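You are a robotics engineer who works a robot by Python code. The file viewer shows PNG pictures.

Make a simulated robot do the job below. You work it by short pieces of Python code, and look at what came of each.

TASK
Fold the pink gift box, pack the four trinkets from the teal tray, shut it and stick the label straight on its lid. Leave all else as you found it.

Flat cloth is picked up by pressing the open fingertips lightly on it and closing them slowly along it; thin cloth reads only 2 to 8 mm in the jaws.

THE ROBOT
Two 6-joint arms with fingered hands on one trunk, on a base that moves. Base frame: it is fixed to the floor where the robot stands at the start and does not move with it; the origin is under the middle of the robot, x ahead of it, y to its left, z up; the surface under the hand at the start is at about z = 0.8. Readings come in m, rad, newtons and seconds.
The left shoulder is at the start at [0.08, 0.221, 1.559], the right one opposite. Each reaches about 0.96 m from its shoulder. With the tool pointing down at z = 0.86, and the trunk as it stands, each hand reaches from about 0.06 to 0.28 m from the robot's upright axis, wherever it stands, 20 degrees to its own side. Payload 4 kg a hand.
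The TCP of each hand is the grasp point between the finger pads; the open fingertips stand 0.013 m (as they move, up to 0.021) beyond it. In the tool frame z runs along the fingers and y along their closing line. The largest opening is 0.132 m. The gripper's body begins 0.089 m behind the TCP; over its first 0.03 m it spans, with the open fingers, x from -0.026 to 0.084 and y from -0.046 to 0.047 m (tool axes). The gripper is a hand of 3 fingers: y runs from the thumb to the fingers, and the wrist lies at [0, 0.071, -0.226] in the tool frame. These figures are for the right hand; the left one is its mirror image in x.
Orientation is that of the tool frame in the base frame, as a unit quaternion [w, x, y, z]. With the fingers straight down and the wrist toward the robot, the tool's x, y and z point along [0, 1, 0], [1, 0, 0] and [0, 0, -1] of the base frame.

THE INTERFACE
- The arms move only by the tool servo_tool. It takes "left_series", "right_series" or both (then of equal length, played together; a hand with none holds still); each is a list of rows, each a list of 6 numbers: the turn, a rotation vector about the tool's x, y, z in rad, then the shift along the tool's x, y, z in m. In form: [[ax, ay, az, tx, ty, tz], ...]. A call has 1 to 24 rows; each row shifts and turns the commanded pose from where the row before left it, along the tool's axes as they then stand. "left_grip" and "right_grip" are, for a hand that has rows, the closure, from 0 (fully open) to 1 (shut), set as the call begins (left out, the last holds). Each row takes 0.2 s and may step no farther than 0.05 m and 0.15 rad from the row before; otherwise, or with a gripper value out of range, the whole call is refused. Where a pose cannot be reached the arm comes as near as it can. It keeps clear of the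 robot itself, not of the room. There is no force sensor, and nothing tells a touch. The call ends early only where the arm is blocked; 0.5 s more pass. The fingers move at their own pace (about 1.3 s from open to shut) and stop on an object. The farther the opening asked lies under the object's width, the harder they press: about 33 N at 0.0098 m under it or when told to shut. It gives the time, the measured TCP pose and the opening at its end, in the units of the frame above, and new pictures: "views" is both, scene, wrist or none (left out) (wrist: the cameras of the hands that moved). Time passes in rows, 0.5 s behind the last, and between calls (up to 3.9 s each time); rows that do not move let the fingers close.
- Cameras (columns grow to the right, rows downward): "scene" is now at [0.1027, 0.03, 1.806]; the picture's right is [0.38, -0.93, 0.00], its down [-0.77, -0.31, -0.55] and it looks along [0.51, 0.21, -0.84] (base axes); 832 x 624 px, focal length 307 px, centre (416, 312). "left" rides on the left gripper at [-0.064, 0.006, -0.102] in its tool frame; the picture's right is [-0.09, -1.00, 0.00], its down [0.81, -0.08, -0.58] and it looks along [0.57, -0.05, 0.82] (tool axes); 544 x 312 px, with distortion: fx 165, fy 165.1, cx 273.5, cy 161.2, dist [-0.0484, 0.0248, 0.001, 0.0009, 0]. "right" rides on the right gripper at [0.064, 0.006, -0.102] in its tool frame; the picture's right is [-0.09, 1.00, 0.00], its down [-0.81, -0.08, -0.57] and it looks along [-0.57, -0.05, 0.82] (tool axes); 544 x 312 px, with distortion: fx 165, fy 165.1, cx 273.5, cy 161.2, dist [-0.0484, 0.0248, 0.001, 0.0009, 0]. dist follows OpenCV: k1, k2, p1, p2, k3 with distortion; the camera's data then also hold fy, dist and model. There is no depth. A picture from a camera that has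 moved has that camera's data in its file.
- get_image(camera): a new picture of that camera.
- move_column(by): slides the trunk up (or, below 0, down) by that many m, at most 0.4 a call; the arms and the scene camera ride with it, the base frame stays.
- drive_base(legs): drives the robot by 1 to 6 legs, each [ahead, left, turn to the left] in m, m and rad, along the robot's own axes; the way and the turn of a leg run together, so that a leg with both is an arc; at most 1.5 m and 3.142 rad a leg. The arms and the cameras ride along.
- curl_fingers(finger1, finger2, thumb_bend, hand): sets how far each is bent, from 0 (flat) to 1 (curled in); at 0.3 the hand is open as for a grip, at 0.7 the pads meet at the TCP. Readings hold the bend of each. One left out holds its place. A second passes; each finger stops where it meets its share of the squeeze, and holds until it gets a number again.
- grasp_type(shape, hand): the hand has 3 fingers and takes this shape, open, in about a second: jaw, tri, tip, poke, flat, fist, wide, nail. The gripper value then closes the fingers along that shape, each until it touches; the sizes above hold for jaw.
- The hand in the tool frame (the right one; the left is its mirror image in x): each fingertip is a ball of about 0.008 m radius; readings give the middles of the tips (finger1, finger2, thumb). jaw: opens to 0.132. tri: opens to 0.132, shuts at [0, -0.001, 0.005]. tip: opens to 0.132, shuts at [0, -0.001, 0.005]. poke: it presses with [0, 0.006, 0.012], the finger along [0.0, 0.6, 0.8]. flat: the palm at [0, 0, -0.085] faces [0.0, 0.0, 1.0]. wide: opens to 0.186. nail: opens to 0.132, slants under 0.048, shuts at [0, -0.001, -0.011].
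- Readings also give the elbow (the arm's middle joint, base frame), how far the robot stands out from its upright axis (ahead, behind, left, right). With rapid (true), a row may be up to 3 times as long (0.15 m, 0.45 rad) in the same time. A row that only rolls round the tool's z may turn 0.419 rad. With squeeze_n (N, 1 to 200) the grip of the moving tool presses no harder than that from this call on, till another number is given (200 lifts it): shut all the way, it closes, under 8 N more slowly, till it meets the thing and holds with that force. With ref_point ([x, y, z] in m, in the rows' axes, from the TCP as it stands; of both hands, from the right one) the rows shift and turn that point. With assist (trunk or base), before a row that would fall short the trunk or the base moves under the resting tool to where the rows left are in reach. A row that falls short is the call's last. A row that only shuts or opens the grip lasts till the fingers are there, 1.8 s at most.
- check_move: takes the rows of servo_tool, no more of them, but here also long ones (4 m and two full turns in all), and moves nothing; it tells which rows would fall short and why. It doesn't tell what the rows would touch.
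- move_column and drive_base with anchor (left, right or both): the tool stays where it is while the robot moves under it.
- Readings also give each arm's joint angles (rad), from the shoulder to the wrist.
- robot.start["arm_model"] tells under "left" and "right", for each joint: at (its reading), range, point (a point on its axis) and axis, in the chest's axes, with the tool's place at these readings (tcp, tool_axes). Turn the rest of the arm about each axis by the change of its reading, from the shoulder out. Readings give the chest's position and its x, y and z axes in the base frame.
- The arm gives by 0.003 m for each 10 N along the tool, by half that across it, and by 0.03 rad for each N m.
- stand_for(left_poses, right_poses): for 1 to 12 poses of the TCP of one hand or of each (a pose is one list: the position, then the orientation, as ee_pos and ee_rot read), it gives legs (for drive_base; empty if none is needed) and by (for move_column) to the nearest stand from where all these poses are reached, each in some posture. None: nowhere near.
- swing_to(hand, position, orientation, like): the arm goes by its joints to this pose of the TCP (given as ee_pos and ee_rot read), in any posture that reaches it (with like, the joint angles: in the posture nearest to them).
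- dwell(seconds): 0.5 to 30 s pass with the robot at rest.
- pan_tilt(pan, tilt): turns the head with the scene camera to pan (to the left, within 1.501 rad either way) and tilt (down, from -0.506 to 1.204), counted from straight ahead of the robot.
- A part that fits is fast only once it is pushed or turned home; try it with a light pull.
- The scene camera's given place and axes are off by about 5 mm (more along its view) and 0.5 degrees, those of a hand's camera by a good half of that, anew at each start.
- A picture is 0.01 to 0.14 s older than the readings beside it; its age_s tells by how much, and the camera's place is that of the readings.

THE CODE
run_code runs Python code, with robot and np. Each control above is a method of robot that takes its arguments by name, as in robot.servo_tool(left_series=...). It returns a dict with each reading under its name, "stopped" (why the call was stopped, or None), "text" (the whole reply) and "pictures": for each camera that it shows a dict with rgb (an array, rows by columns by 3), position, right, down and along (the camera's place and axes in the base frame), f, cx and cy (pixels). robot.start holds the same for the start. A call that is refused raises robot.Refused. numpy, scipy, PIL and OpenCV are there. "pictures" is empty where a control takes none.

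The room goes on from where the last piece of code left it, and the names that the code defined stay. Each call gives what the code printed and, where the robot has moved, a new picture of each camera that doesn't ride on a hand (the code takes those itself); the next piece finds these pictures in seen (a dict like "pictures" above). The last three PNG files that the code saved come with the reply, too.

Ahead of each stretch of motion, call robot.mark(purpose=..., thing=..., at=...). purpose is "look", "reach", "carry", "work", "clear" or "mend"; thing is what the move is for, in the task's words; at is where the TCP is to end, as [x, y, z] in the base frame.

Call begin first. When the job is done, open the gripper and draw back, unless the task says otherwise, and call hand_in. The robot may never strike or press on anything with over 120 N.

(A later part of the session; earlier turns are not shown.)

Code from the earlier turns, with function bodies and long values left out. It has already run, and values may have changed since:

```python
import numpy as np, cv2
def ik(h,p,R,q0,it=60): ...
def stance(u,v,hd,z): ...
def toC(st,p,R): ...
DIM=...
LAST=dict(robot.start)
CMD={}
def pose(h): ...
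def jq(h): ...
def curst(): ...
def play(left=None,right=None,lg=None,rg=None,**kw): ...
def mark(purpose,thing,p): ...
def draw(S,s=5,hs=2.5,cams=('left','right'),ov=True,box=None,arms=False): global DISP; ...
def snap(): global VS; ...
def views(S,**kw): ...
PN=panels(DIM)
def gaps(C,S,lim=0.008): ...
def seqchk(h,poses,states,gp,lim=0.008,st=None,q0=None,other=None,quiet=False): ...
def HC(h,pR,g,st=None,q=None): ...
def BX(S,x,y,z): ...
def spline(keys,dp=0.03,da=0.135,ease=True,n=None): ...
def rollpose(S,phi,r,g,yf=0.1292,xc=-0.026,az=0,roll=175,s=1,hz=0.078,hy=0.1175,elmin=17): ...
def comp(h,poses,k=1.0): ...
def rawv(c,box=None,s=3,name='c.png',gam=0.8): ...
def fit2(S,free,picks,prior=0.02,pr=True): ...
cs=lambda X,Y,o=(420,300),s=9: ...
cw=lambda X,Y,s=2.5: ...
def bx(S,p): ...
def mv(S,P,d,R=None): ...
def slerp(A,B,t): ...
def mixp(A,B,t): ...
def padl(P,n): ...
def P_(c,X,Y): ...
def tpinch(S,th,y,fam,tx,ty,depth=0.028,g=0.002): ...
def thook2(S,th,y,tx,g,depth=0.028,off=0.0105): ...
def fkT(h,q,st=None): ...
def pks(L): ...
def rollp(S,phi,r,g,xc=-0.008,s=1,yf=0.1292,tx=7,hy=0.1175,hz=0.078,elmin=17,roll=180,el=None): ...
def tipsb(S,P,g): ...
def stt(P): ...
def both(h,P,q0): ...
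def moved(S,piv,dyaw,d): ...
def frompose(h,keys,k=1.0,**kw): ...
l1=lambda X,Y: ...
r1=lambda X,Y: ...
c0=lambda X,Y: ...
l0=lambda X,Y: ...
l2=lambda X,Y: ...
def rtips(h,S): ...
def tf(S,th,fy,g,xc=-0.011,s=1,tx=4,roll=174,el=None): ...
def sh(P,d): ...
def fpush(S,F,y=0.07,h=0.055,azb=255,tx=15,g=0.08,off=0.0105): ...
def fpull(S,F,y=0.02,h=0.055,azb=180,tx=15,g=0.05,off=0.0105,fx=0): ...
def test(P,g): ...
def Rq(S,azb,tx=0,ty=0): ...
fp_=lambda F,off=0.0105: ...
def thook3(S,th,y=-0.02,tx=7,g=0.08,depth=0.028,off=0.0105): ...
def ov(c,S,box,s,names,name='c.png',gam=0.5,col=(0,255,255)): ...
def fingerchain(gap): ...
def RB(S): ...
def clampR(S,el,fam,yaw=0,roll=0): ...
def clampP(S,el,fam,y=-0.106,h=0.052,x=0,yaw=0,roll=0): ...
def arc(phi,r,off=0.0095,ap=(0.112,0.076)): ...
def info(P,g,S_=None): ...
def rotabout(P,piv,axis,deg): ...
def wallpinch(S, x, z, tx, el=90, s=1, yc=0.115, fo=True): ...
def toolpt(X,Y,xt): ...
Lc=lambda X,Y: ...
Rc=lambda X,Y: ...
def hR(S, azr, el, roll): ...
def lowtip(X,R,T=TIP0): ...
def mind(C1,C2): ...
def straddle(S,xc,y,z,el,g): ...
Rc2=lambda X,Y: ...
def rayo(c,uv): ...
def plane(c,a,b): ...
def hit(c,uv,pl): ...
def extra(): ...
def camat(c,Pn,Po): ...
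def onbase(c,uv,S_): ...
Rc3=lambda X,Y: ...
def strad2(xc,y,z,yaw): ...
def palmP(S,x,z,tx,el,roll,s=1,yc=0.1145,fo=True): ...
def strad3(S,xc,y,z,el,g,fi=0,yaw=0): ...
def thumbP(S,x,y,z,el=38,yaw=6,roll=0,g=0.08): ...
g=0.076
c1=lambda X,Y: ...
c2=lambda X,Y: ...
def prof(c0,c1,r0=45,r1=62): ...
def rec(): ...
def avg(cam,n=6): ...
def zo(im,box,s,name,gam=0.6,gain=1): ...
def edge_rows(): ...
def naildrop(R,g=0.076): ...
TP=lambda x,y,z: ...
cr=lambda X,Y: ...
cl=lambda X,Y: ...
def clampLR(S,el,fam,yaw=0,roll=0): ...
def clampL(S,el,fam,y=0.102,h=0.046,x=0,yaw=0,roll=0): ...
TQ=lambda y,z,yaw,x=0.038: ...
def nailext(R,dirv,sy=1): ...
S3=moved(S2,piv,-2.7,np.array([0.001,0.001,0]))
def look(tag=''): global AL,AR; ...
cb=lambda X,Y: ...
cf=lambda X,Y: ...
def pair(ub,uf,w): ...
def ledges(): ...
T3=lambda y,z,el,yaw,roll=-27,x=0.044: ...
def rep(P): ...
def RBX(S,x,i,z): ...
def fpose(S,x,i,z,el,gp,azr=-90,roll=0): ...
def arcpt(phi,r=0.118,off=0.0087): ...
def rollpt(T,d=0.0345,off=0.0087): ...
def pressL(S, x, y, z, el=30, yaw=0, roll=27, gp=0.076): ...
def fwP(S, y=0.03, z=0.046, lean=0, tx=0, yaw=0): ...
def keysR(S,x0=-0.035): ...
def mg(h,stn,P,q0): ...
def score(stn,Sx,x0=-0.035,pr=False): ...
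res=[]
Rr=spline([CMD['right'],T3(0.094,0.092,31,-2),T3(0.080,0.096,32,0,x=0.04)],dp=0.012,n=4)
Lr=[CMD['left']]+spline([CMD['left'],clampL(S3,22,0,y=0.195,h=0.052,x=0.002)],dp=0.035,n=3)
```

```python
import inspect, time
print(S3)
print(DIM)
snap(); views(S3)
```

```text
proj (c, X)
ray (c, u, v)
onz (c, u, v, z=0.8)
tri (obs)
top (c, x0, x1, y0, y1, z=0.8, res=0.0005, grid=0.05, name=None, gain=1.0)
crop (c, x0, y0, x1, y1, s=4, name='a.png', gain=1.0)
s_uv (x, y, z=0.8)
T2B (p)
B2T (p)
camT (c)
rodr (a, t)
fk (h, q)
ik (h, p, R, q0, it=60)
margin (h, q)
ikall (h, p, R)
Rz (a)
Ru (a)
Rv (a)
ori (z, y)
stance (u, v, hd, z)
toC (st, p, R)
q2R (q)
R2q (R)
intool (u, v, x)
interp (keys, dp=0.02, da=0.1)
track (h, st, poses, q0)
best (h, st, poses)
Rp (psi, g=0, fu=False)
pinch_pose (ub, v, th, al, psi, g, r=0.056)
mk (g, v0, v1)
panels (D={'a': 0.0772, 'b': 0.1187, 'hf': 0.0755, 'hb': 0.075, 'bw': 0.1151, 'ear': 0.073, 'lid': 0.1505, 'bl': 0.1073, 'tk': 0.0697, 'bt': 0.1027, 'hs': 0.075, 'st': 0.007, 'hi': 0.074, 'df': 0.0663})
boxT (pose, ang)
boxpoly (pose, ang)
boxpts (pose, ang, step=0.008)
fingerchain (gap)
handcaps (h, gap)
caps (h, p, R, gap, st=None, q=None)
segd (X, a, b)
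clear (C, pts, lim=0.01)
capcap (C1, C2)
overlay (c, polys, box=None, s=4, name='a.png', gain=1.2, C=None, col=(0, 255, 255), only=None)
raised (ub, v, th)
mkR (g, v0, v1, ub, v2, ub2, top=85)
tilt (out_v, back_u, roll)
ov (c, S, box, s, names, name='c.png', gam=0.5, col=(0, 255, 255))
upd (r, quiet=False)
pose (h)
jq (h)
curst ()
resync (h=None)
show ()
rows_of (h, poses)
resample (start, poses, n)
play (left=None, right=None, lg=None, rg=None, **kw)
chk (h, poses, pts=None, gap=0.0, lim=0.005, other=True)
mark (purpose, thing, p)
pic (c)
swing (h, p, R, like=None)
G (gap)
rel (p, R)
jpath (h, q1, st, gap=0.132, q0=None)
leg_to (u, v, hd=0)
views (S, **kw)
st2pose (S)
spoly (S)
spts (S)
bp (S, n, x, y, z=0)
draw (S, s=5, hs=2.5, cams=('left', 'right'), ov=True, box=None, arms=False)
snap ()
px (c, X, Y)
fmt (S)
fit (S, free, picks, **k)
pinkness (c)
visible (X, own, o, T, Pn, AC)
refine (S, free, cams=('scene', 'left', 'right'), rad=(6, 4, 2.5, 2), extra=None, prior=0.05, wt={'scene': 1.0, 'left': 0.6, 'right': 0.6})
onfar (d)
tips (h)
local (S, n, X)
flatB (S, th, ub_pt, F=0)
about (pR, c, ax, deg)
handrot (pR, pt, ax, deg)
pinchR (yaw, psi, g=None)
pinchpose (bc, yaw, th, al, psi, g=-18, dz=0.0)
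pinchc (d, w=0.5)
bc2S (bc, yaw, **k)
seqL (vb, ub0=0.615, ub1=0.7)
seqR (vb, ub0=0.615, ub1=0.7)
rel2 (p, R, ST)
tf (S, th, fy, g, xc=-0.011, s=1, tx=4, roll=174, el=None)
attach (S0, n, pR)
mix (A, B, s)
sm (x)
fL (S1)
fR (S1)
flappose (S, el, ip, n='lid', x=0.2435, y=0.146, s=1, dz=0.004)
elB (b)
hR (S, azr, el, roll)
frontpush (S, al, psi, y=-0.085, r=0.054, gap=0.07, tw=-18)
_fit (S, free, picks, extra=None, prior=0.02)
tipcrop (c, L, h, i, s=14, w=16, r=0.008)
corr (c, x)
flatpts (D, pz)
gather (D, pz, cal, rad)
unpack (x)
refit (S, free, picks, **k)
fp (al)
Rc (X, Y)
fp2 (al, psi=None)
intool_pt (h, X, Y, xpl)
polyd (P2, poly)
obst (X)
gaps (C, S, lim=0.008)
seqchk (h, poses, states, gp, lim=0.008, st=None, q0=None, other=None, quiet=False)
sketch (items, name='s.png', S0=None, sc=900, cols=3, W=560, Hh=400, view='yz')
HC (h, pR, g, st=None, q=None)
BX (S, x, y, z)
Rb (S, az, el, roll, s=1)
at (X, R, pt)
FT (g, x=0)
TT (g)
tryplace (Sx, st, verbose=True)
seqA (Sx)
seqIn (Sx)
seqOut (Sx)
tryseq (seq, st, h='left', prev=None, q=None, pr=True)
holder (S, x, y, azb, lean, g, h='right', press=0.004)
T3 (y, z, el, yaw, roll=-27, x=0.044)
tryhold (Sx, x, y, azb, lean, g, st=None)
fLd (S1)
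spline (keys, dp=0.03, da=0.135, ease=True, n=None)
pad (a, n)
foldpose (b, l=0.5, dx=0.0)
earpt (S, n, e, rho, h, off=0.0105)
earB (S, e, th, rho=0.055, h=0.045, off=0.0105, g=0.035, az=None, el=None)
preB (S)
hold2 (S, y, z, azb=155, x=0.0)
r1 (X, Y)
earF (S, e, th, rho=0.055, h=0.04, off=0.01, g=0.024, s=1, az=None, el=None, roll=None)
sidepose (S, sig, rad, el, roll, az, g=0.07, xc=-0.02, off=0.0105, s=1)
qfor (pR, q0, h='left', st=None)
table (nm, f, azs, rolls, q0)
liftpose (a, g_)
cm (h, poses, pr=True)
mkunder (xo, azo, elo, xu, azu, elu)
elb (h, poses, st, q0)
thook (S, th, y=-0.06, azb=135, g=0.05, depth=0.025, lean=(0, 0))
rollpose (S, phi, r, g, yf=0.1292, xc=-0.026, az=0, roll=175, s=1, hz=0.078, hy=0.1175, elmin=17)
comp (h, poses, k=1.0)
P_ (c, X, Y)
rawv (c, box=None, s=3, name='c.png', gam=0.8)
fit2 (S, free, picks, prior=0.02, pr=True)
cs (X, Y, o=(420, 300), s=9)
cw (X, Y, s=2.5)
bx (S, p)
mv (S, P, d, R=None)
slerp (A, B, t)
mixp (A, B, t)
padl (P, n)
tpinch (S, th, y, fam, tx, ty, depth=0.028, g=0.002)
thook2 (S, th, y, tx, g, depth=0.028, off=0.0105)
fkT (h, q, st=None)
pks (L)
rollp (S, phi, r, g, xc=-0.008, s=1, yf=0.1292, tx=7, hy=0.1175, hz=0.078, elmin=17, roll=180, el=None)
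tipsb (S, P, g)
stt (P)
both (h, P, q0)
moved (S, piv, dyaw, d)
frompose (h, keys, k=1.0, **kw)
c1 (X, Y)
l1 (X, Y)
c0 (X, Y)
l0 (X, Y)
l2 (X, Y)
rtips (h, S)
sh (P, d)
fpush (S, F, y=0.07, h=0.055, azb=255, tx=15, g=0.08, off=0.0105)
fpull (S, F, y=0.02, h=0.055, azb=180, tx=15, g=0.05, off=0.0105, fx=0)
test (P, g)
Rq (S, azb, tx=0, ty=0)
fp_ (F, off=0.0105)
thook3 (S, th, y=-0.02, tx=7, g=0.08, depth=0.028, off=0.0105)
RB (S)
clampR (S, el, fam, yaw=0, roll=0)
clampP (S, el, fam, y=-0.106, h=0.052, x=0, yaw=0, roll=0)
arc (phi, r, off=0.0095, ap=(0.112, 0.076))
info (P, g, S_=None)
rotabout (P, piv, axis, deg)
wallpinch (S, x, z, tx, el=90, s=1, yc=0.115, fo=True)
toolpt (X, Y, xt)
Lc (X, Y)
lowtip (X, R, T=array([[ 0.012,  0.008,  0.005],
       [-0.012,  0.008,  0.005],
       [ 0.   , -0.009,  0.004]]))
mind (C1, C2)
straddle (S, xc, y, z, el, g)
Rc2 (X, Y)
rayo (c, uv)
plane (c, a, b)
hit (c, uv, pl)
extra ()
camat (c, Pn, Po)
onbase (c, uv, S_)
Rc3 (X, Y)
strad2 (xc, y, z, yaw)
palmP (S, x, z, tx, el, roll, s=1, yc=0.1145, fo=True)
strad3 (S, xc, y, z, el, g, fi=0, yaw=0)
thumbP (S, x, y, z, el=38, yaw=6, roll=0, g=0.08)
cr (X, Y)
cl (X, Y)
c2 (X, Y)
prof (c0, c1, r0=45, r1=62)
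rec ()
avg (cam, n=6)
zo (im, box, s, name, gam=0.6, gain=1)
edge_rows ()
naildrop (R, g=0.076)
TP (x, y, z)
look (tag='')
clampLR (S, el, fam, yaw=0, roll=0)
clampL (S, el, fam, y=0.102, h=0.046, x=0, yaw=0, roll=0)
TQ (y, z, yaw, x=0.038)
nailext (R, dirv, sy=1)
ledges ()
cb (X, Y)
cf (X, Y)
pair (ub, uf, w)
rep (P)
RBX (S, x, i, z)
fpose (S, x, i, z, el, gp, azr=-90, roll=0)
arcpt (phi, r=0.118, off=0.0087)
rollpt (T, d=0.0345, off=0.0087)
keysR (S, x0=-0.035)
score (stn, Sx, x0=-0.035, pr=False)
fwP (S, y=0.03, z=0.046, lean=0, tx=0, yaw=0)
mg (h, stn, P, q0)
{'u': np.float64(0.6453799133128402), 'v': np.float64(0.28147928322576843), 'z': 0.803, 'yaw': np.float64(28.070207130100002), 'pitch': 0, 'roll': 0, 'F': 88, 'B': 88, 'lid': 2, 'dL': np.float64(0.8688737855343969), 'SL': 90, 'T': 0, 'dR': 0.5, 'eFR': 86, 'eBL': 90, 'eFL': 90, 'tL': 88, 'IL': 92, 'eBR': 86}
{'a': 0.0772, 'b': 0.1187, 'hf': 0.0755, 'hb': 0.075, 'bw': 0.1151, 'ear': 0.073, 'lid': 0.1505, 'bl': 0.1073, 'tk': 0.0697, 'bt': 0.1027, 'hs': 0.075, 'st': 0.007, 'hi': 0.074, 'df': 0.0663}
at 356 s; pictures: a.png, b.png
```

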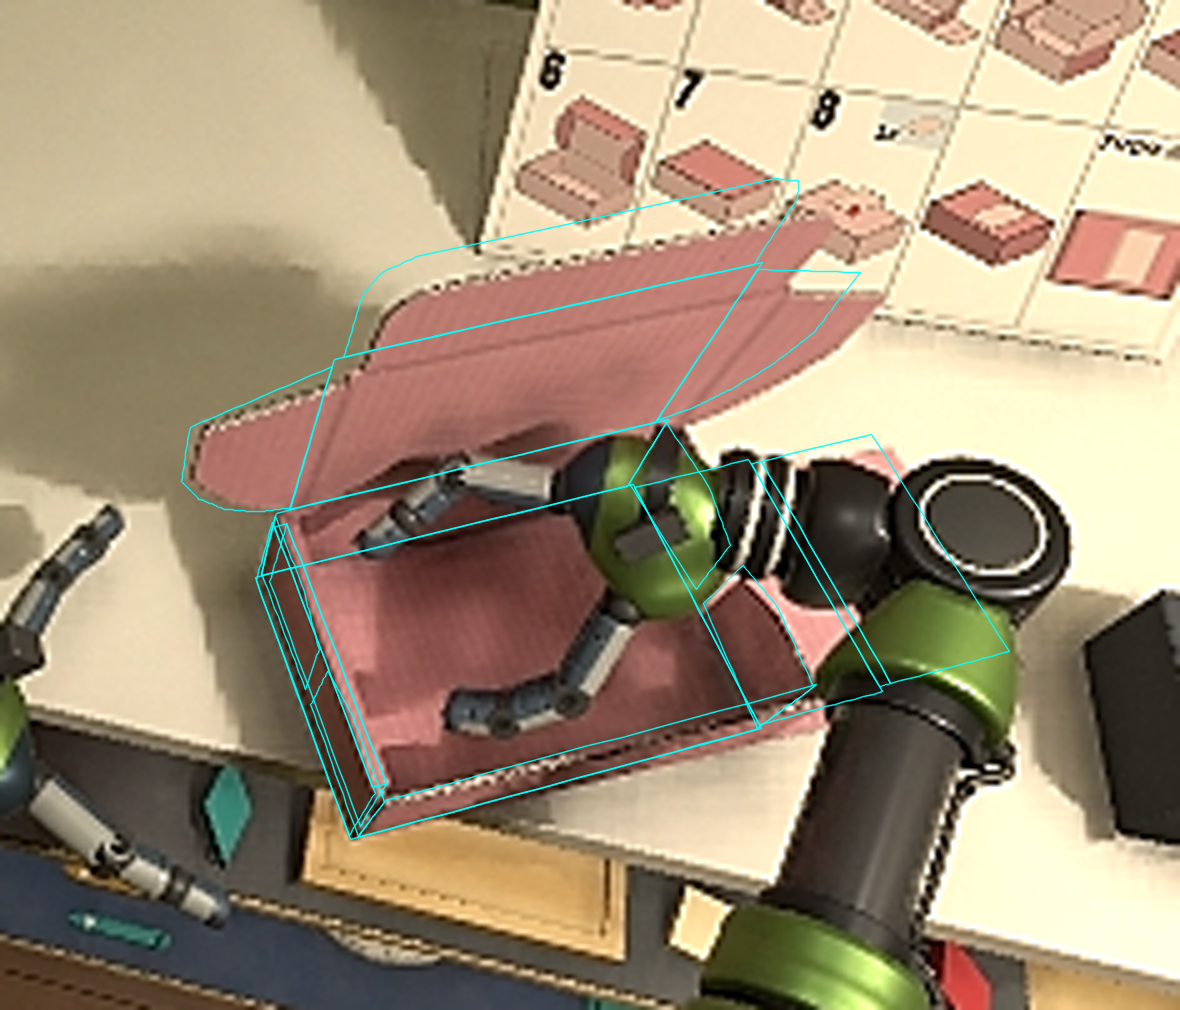

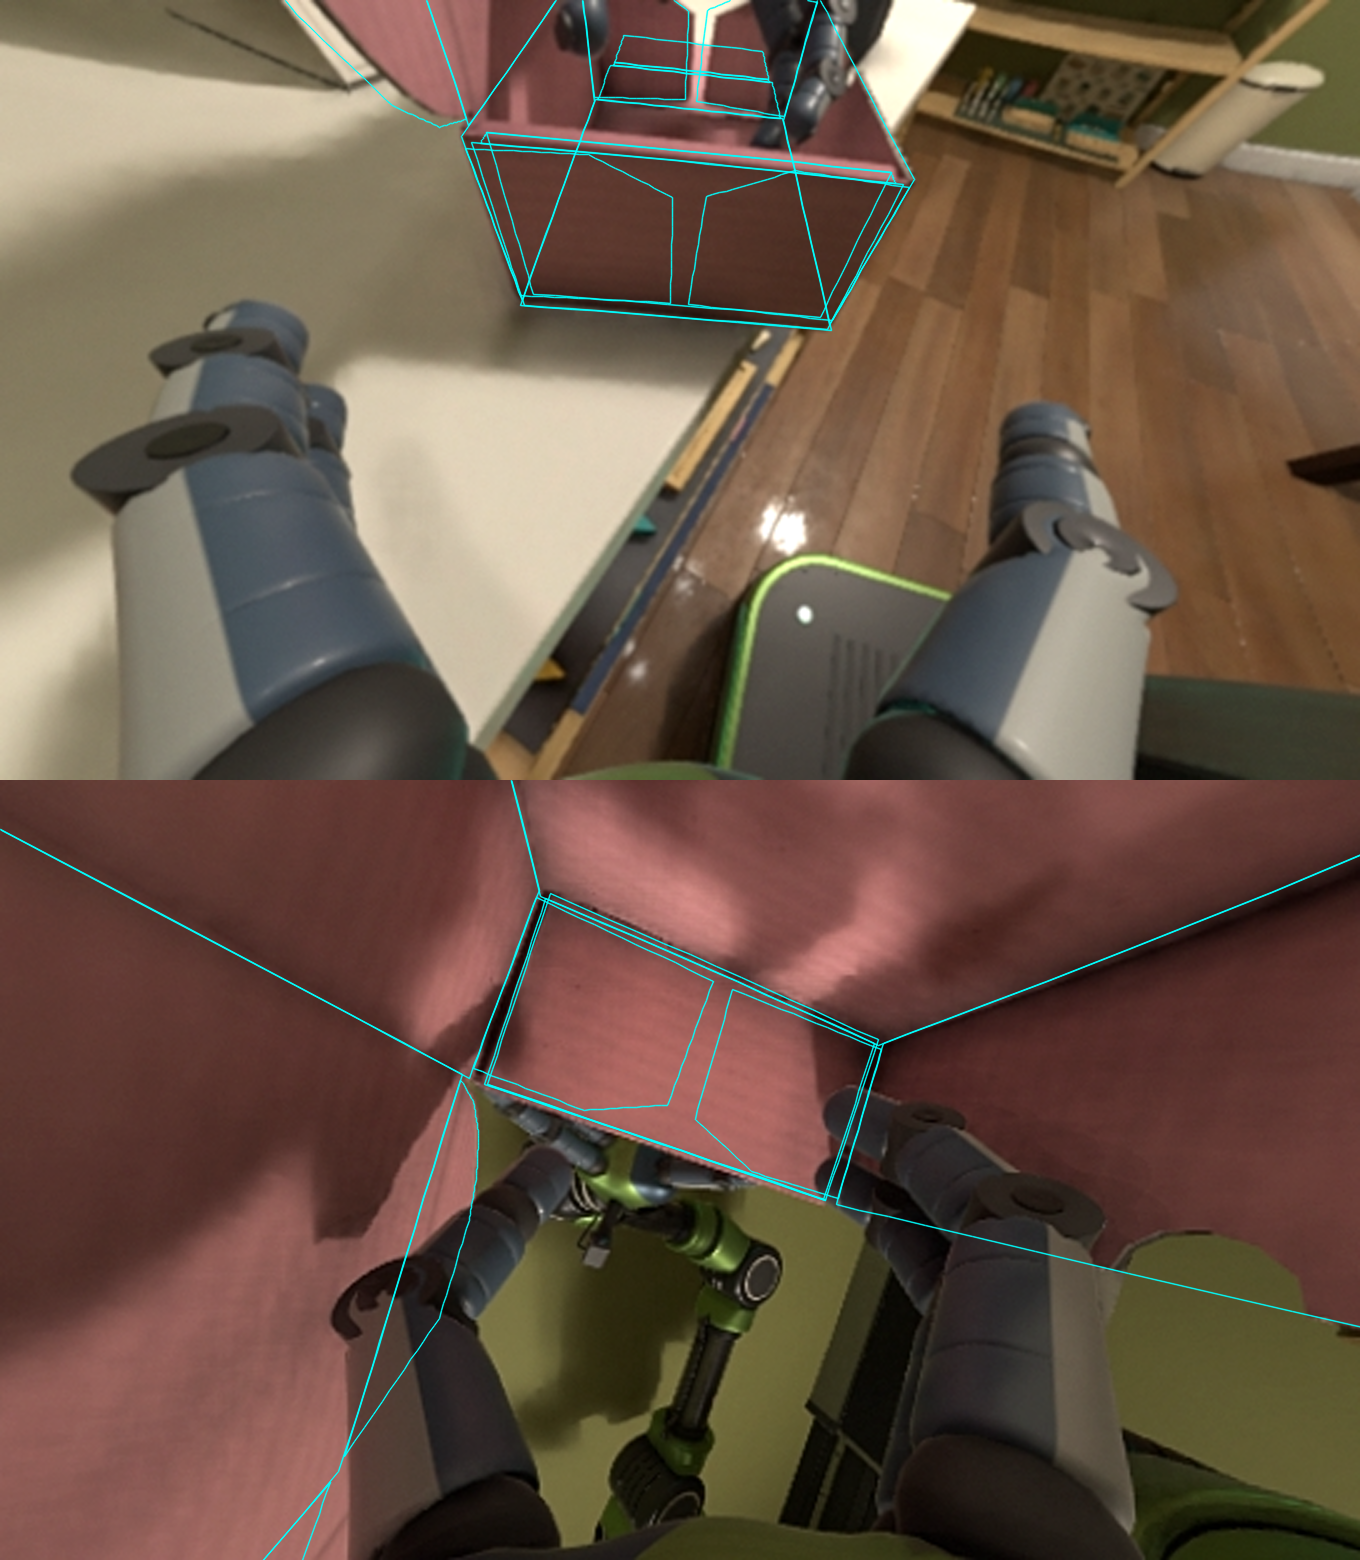

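```python
miss=[]
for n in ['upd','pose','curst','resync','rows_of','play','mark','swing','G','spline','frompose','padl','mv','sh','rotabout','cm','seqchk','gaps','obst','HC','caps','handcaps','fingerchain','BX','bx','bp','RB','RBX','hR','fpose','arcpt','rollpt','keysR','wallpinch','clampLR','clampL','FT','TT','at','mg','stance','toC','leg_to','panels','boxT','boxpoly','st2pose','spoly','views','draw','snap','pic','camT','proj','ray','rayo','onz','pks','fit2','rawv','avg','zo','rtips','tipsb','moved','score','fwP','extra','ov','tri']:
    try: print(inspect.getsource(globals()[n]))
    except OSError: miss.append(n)
print(miss)
print(PN)
```

```text
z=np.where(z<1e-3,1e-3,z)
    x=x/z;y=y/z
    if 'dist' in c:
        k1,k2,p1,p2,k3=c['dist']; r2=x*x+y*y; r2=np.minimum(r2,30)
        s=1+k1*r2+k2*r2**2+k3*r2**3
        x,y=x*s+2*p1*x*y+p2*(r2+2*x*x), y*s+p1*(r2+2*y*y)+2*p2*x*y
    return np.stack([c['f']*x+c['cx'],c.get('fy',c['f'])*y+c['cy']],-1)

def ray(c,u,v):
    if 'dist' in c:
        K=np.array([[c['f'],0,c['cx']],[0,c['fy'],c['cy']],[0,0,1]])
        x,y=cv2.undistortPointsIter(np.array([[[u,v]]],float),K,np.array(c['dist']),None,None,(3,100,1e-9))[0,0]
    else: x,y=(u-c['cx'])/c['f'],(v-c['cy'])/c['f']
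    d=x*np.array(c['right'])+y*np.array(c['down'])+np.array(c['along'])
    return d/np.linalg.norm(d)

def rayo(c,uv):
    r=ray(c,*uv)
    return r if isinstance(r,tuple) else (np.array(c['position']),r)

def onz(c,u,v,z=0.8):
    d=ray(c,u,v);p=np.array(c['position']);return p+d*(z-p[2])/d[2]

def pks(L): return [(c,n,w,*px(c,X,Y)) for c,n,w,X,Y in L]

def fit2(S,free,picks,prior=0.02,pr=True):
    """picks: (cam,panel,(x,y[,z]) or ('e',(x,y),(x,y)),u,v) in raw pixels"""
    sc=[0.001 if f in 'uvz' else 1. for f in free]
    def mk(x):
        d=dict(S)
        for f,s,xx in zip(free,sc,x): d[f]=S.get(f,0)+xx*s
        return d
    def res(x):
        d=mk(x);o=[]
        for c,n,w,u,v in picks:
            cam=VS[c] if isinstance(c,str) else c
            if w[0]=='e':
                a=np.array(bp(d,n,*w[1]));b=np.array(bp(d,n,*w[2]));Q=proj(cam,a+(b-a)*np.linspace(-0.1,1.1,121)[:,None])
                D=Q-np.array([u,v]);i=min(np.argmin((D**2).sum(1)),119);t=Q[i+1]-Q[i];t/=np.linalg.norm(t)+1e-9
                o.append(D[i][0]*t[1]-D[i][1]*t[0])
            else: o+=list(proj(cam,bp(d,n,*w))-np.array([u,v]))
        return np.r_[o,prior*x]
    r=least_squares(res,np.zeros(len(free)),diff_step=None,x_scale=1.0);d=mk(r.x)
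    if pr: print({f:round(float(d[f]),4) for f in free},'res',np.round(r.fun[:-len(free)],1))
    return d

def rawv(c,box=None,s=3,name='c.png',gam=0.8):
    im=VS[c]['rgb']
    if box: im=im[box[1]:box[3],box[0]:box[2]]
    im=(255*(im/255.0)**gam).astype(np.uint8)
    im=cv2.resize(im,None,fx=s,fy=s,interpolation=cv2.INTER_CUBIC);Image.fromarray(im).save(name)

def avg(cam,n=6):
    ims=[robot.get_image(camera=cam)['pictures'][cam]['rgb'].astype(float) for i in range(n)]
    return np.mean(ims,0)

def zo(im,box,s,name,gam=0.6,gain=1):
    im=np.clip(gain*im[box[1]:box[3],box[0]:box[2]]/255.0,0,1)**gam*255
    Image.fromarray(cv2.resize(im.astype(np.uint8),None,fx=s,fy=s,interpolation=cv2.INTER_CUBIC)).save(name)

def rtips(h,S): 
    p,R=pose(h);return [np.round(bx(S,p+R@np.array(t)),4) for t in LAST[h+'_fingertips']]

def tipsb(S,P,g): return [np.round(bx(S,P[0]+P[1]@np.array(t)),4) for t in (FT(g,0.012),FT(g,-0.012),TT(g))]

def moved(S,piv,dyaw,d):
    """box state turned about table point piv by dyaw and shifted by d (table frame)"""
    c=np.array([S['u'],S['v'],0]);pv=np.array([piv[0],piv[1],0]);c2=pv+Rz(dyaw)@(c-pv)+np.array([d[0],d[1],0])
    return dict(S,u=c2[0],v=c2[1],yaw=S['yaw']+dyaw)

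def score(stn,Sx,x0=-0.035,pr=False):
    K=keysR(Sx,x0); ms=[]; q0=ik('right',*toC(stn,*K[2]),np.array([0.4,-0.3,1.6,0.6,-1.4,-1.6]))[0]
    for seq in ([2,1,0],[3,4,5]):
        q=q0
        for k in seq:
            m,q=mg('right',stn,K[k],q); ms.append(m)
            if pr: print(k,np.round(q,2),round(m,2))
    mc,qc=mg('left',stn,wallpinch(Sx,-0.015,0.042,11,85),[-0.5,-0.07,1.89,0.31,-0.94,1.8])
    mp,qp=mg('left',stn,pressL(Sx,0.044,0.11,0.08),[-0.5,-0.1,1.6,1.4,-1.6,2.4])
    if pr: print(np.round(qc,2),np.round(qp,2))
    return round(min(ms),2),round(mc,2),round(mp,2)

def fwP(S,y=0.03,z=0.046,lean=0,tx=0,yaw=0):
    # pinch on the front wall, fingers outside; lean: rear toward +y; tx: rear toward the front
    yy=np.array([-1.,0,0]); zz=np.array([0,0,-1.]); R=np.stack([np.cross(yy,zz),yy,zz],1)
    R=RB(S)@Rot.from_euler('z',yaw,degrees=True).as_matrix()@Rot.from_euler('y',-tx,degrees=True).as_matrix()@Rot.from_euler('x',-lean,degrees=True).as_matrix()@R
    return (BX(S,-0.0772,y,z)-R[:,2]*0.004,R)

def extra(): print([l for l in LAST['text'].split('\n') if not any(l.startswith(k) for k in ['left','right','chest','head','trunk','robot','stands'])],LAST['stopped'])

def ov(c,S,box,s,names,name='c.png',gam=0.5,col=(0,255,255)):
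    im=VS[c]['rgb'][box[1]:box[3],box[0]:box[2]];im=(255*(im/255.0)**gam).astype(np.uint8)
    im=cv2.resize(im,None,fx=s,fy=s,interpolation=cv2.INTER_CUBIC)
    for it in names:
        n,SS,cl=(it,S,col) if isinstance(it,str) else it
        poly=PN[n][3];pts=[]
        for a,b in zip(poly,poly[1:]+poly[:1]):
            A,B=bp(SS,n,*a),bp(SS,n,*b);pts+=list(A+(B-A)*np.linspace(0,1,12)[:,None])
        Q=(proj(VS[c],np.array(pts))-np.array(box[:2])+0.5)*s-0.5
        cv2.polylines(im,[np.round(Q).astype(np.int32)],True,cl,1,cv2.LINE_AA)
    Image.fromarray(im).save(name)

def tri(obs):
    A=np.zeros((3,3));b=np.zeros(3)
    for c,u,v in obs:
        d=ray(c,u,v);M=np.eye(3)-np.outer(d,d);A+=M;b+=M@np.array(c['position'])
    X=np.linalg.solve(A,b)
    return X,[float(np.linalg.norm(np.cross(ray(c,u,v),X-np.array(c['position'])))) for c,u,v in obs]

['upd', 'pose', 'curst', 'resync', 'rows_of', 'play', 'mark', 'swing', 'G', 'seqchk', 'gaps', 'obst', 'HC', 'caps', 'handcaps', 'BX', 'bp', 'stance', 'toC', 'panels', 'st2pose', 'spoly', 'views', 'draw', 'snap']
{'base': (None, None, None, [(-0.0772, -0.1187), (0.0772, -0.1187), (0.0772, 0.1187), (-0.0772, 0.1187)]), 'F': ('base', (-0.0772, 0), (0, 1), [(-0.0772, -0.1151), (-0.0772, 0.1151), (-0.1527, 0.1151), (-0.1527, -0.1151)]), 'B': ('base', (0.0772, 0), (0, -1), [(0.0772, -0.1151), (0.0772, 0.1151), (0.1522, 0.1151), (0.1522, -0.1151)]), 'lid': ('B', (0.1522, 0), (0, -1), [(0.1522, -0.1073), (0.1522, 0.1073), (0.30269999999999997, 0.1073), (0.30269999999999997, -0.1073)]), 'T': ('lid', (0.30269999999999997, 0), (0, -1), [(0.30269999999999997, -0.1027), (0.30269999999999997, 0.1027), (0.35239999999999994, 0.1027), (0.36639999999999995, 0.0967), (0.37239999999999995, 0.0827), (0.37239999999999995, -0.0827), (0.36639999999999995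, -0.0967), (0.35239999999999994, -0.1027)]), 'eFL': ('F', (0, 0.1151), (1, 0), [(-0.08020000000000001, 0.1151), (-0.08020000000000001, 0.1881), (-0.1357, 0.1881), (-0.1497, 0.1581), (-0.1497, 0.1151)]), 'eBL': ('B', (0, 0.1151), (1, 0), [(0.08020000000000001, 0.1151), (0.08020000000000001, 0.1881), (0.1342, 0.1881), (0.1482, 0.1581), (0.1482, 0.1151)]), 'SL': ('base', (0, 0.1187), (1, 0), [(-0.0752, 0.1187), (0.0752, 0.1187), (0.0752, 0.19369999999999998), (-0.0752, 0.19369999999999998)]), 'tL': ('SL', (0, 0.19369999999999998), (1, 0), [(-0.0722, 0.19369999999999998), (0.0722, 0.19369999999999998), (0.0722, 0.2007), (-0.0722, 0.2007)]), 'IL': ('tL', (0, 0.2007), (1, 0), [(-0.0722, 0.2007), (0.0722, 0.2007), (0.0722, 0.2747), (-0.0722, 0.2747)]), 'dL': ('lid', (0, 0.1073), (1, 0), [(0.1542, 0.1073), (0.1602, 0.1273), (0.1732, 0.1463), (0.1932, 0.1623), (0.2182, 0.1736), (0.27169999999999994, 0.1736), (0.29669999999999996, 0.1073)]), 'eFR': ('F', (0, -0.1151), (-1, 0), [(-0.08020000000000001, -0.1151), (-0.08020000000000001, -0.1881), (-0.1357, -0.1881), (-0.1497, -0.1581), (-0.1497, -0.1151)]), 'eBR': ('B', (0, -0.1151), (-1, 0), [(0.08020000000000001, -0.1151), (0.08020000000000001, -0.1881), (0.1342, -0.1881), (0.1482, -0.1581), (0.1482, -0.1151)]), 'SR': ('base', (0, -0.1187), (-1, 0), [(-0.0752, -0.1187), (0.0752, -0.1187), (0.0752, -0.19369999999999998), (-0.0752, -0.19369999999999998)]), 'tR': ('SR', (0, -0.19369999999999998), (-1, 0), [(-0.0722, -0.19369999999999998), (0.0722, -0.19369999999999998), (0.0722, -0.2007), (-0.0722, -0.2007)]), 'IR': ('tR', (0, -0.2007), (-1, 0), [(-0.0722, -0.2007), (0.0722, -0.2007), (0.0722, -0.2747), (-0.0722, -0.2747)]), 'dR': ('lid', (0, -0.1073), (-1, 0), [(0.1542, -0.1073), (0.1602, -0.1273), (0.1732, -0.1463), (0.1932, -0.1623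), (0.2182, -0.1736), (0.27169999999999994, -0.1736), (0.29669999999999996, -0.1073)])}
at 356 s; pictures: none, as the robot has not moved
```

```python
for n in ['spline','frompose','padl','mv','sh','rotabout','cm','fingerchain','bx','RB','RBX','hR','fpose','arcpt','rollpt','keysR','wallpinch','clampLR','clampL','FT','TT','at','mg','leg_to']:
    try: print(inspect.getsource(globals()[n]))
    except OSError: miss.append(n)
```

```text
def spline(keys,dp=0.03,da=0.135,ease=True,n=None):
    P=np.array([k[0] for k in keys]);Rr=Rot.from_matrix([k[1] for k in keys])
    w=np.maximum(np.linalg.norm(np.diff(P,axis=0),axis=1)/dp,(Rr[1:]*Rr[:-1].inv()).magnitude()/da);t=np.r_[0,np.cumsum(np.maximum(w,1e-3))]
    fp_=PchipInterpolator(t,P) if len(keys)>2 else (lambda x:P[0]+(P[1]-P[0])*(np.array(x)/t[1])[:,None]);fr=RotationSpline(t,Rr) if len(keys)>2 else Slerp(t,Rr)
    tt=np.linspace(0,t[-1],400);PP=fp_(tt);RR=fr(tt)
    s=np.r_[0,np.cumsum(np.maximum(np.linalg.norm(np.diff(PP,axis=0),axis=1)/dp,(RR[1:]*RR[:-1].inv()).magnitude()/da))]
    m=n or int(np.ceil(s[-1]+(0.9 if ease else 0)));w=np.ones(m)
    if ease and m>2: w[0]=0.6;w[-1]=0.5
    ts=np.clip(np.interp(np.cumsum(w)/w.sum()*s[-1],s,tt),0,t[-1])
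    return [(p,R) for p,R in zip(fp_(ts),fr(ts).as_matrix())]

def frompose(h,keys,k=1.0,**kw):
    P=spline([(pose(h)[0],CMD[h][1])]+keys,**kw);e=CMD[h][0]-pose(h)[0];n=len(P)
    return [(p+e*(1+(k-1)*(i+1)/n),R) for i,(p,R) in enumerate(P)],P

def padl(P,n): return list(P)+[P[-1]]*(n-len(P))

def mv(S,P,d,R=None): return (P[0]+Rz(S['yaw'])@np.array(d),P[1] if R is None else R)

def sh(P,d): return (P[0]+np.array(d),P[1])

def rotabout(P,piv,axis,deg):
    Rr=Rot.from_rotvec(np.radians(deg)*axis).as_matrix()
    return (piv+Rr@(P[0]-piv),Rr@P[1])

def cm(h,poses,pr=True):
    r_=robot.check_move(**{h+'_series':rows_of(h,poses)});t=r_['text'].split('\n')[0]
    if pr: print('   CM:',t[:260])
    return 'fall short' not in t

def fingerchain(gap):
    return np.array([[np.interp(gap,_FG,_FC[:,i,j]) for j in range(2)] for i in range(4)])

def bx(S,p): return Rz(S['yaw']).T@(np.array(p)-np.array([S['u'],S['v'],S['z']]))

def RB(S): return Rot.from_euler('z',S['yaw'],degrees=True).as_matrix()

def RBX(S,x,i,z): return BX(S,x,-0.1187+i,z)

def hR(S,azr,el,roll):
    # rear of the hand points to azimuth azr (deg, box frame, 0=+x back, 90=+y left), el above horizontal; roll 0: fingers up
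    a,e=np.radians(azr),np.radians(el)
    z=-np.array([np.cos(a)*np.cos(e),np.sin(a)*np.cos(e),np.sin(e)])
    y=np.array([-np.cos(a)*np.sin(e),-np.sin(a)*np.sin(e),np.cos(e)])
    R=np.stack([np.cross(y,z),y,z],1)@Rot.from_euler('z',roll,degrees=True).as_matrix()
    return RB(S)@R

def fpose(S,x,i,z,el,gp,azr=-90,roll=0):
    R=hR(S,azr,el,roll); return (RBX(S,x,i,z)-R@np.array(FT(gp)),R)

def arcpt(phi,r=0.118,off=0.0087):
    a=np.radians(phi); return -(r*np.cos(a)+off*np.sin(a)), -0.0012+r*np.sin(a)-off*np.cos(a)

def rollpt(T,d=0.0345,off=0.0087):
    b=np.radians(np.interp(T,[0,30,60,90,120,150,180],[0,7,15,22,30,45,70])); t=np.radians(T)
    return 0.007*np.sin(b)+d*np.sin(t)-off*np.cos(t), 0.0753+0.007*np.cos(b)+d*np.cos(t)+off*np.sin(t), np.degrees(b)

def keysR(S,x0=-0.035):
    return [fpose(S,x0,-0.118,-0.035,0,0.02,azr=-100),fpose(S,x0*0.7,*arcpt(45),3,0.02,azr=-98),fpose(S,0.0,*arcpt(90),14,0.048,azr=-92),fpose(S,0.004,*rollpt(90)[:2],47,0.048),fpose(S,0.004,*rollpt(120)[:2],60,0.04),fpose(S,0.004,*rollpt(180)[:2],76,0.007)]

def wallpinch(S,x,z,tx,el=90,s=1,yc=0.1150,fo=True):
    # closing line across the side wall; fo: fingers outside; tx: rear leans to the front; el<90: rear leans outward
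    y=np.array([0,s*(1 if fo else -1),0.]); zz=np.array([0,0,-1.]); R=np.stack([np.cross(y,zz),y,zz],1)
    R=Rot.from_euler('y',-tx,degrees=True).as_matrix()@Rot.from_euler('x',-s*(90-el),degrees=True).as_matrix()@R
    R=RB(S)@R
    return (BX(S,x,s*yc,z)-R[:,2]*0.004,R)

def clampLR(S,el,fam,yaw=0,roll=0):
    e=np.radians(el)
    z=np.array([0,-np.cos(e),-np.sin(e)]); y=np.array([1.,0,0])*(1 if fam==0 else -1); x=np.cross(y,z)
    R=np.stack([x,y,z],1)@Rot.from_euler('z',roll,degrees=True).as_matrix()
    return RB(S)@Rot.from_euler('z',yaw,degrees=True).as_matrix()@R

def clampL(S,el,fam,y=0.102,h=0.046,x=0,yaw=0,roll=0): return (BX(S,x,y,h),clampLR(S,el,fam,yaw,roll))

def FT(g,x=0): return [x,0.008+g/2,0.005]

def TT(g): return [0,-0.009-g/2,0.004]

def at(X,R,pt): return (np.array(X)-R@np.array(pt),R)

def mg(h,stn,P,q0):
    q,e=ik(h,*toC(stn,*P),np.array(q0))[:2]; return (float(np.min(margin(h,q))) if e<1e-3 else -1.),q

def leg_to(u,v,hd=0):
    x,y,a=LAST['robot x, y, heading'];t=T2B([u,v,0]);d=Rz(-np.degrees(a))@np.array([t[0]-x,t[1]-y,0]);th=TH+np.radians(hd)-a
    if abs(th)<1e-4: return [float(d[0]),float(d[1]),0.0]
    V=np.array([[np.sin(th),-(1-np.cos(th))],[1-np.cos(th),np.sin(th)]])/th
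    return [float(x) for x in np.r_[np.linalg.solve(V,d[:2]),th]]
at 356 s; pictures: none, as the robot has not moved
```

```python
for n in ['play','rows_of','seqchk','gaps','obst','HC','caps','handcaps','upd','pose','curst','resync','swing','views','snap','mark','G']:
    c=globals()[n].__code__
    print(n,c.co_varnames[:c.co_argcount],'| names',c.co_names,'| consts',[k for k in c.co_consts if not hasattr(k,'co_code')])
print(curst()); print(pose('left')); print(pose('right')); print(LAST.keys())
```

```text
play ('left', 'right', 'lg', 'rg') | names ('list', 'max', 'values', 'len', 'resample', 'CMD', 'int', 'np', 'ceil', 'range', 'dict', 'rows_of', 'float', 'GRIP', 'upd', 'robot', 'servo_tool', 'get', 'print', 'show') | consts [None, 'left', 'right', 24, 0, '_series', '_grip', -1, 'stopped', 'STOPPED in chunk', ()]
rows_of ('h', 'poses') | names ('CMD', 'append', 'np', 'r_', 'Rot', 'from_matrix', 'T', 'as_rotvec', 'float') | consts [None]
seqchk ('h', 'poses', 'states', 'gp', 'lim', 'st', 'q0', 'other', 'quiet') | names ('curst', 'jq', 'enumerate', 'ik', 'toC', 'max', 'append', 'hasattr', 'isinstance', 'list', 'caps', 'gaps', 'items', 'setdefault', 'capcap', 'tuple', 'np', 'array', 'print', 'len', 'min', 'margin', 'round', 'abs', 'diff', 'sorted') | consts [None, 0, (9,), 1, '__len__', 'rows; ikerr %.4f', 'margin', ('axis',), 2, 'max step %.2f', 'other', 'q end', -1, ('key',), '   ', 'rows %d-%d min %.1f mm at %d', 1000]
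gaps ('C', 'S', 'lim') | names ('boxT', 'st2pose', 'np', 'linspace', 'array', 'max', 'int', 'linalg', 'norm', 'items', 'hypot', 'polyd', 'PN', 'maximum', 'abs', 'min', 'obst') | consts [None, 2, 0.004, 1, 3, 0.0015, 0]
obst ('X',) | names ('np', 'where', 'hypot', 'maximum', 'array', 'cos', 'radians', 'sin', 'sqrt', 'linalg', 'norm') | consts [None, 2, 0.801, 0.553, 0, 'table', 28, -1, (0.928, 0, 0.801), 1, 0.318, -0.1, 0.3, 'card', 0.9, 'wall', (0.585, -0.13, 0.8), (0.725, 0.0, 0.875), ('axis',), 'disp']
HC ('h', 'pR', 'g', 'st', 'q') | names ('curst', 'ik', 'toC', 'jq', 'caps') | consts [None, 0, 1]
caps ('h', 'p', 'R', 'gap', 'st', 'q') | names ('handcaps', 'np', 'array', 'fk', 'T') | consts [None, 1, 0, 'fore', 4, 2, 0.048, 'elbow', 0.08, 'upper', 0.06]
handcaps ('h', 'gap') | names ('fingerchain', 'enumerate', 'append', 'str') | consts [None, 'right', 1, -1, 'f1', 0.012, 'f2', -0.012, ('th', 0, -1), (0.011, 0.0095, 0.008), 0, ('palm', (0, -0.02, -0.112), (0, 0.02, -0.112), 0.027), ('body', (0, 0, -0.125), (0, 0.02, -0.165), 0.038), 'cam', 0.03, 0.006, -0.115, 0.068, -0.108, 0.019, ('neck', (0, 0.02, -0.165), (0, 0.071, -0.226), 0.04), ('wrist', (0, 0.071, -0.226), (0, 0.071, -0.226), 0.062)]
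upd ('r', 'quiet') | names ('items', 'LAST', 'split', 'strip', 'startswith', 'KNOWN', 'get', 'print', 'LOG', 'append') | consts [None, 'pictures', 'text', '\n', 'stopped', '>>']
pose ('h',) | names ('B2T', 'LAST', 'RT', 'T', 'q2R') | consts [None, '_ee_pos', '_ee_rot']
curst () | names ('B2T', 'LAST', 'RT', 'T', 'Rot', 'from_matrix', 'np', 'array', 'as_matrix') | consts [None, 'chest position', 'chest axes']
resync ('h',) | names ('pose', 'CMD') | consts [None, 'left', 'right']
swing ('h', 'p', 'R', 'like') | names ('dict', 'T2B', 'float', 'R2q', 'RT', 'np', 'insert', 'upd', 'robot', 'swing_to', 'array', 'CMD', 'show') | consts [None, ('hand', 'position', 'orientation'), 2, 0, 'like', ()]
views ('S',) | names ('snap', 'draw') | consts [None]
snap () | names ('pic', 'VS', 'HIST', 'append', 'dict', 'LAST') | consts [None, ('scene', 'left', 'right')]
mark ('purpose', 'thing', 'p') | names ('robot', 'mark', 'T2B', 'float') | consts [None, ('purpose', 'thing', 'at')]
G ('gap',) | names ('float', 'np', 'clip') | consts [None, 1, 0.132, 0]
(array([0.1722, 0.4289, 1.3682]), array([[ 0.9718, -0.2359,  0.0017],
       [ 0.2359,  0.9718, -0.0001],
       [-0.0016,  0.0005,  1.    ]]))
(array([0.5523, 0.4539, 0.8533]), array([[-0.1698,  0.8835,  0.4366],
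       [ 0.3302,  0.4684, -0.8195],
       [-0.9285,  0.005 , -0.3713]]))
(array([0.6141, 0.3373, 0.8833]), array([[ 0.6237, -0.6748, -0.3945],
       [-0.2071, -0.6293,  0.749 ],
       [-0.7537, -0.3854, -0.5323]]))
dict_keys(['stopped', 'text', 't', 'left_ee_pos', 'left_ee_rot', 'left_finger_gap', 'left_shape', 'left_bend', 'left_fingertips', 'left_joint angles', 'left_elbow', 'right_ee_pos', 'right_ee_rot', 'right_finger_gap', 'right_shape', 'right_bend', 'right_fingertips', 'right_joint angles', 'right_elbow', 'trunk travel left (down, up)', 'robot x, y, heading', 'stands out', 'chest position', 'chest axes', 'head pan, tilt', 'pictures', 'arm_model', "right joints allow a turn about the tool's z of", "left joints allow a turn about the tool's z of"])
at 356 s; pictures: none, as the robot has not moved
```

```python
S3=dict(S3,F=90.5,B=90.5,lid=5.5,eFR=88,eBR=88)
S3['u'],S3['v']=BX(S3,0,-0.002,0)[:2]
draw(S3)
print(LAST['right_fingertips'],LAST['right_finger_gap'],LAST['left_finger_gap'])
PR=pose('right');PL=pose('left')
for dx in (0,-0.01):
    P=[mv(S3,PR,(dx*min(1,k/3),0,0.0122*k)) for k in range(9)]
    st=curst()
    for k,p in enumerate(P):
        stn=(st[0]+np.array([0,0,0.0122*k]),st[1])
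        print(dx,k,{a:round(b*1000,1) for a,b in gaps(HC('right',p,0.14,st=stn),S3,0.012).items()})
print(rtips('right',S3))
```

```text
[[0.0124, 0.0466, 0.0049], [-0.0121, 0.0455, 0.005], [-0.0004, -0.0461, 0.0035]] 0.0754 0.1816
0 0 {('f10', 'F'): np.float64(10.4), ('f11', 'F'): np.float64(2.2), ('f12', 'F'): np.float64(3.4), ('f20', 'F'): np.float64(7.7), ('f21', 'F'): np.float64(-8.8), ('f22', 'F'): np.float64(-7.6), ('th0', 'lid'): np.float64(1.9), ('th1', 'lid'): np.float64(-5.6), ('th2', 'lid'): np.float64(-4.1)}
0 1 {('f11', 'F'): np.float64(2.1), ('f12', 'F'): np.float64(3.3), ('f21', 'F'): np.float64(-1.1), ('f22', 'F'): np.float64(-7.7), ('th0', 'lid'): np.float64(0.6), ('th1', 'lid'): np.float64(-6.9), ('th2', 'lid'): np.float64(-5.4)}
0 2 {('f11', 'F'): np.float64(2.3), ('f12', 'F'): np.float64(3.2), ('f21', 'F'): np.float64(11.1), ('f22', 'F'): np.float64(-1.3), ('th0', 'lid'): np.float64(-0.7), ('th1', 'lid'): np.float64(-8.2), ('th2', 'lid'): np.float64(-6.7)}
0 3 {('f11', 'F'): np.float64(9.1), ('f12', 'F'): np.float64(3.2), ('f22', 'F'): np.float64(10.9), ('th0', 'lid'): np.float64(-2.0), ('th1', 'lid'): np.float64(-9.4), ('th2', 'lid'): np.float64(-7.9)}
0 4 {('f12', 'F'): np.float64(9.1), ('th0', 'lid'): np.float64(-3.2), ('th1', 'lid'): np.float64(-9.5), ('th2', 'lid'): np.float64(-8.0)}
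0 5 {('th0', 'lid'): np.float64(-4.5), ('th1', 'lid'): np.float64(-9.5), ('th2', 'lid'): np.float64(-8.0)}
0 6 {('th0', 'lid'): np.float64(-5.8), ('th0', 'T'): np.float64(7.7), ('th1', 'lid'): np.float64(-9.5), ('th1', 'T'): np.float64(9.3), ('th2', 'lid'): np.float64(-8.0)}
0 7 {('th0', 'lid'): np.float64(-7.1), ('th0', 'T'): np.float64(-3.9), ('th1', 'lid'): np.float64(-9.5), ('th1', 'T'): np.float64(-2.4), ('th2', 'lid'): np.float64(-6.8), ('th2', 'T'): np.float64(9.7)}
0 8 {('th0', 'lid'): np.float64(-4.3), ('th0', 'T'): np.float64(-8.3), ('th1', 'lid'): np.float64(-9.5), ('th1', 'T'): np.float64(-9.5), ('th2', 'lid'): np.float64(-5.5), ('th2', 'T'): np.float64(-1.6)}
-0.01 0 {('f10', 'F'): np.float64(10.4), ('f11', 'F'): np.float64(2.2), ('f12', 'F'): np.float64(3.4), ('f20', 'F'): np.float64(7.7), ('f21', 'F'): np.float64(-8.8), ('f22', 'F'): np.float64(-7.6), ('th0', 'lid'): np.float64(1.9), ('th1', 'lid'): np.float64(-5.6), ('th2', 'lid'): np.float64(-4.1)}
-0.01 1 {('f10', 'F'): np.float64(9.4), ('f11', 'F'): np.float64(-1.2), ('f12', 'F'): np.float64(0.0), ('f21', 'F'): np.float64(-1.2), ('f22', 'F'): np.float64(-8.0), ('th0', 'lid'): np.float64(3.9), ('th1', 'lid'): np.float64(-3.6), ('th2', 'lid'): np.float64(-2.1)}
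-0.01 2 {('f11', 'F'): np.float64(-4.1), ('f12', 'F'): np.float64(-3.4), ('f21', 'F'): np.float64(11.3), ('f22', 'F'): np.float64(-0.5), ('th0', 'lid'): np.float64(5.9), ('th1', 'lid'): np.float64(-1.5), ('th2', 'lid'): np.float64(-0.0)}
-0.01 3 {('f11', 'F'): np.float64(5.2), ('f12', 'F'): np.float64(-6.6), ('th0', 'lid'): np.float64(8.0), ('th1', 'lid'): np.float64(0.5), ('th2', 'lid'): np.float64(2.0)}
-0.01 4 {('f12', 'F'): np.float64(5.0), ('th0', 'lid'): np.float64(6.7), ('th1', 'lid'): np.float64(-0.8), ('th2', 'lid'): np.float64(0.7)}
-0.01 5 {('th0', 'lid'): np.float64(5.4), ('th1', 'lid'): np.float64(-2.0), ('th2', 'lid'): np.float64(-0.5)}
-0.01 6 {('th0', 'lid'): np.float64(4.2), ('th0', 'T'): np.float64(11.8), ('th1', 'lid'): np.float64(-3.3), ('th2', 'lid'): np.float64(-1.8)}
-0.01 7 {('th0', 'lid'): np.float64(2.9), ('th0', 'T'): np.float64(3.7), ('th1', 'lid'): np.float64(-4.6), ('th1', 'T'): np.float64(4.5), ('th2', 'lid'): np.float64(-3.1), ('th2', 'T'): np.float64(9.2)}
-0.01 8 {('th0', 'lid'): np.float64(3.5), ('th0', 'T'): np.float64(1.6), ('th1', 'lid'): np.float64(-5.9), ('th1', 'T'): np.float64(-3.9), ('th2', 'lid'): np.float64(-4.4), ('th2', 'T'): np.float64(-2.3)}
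[array([-0.0372,  0.0532,  0.0504]), array([-0.0473,  0.0652,  0.0692]), array([0.0396, 0.0801, 0.0965])]
at 356 s; pictures: a.png, b.png
```

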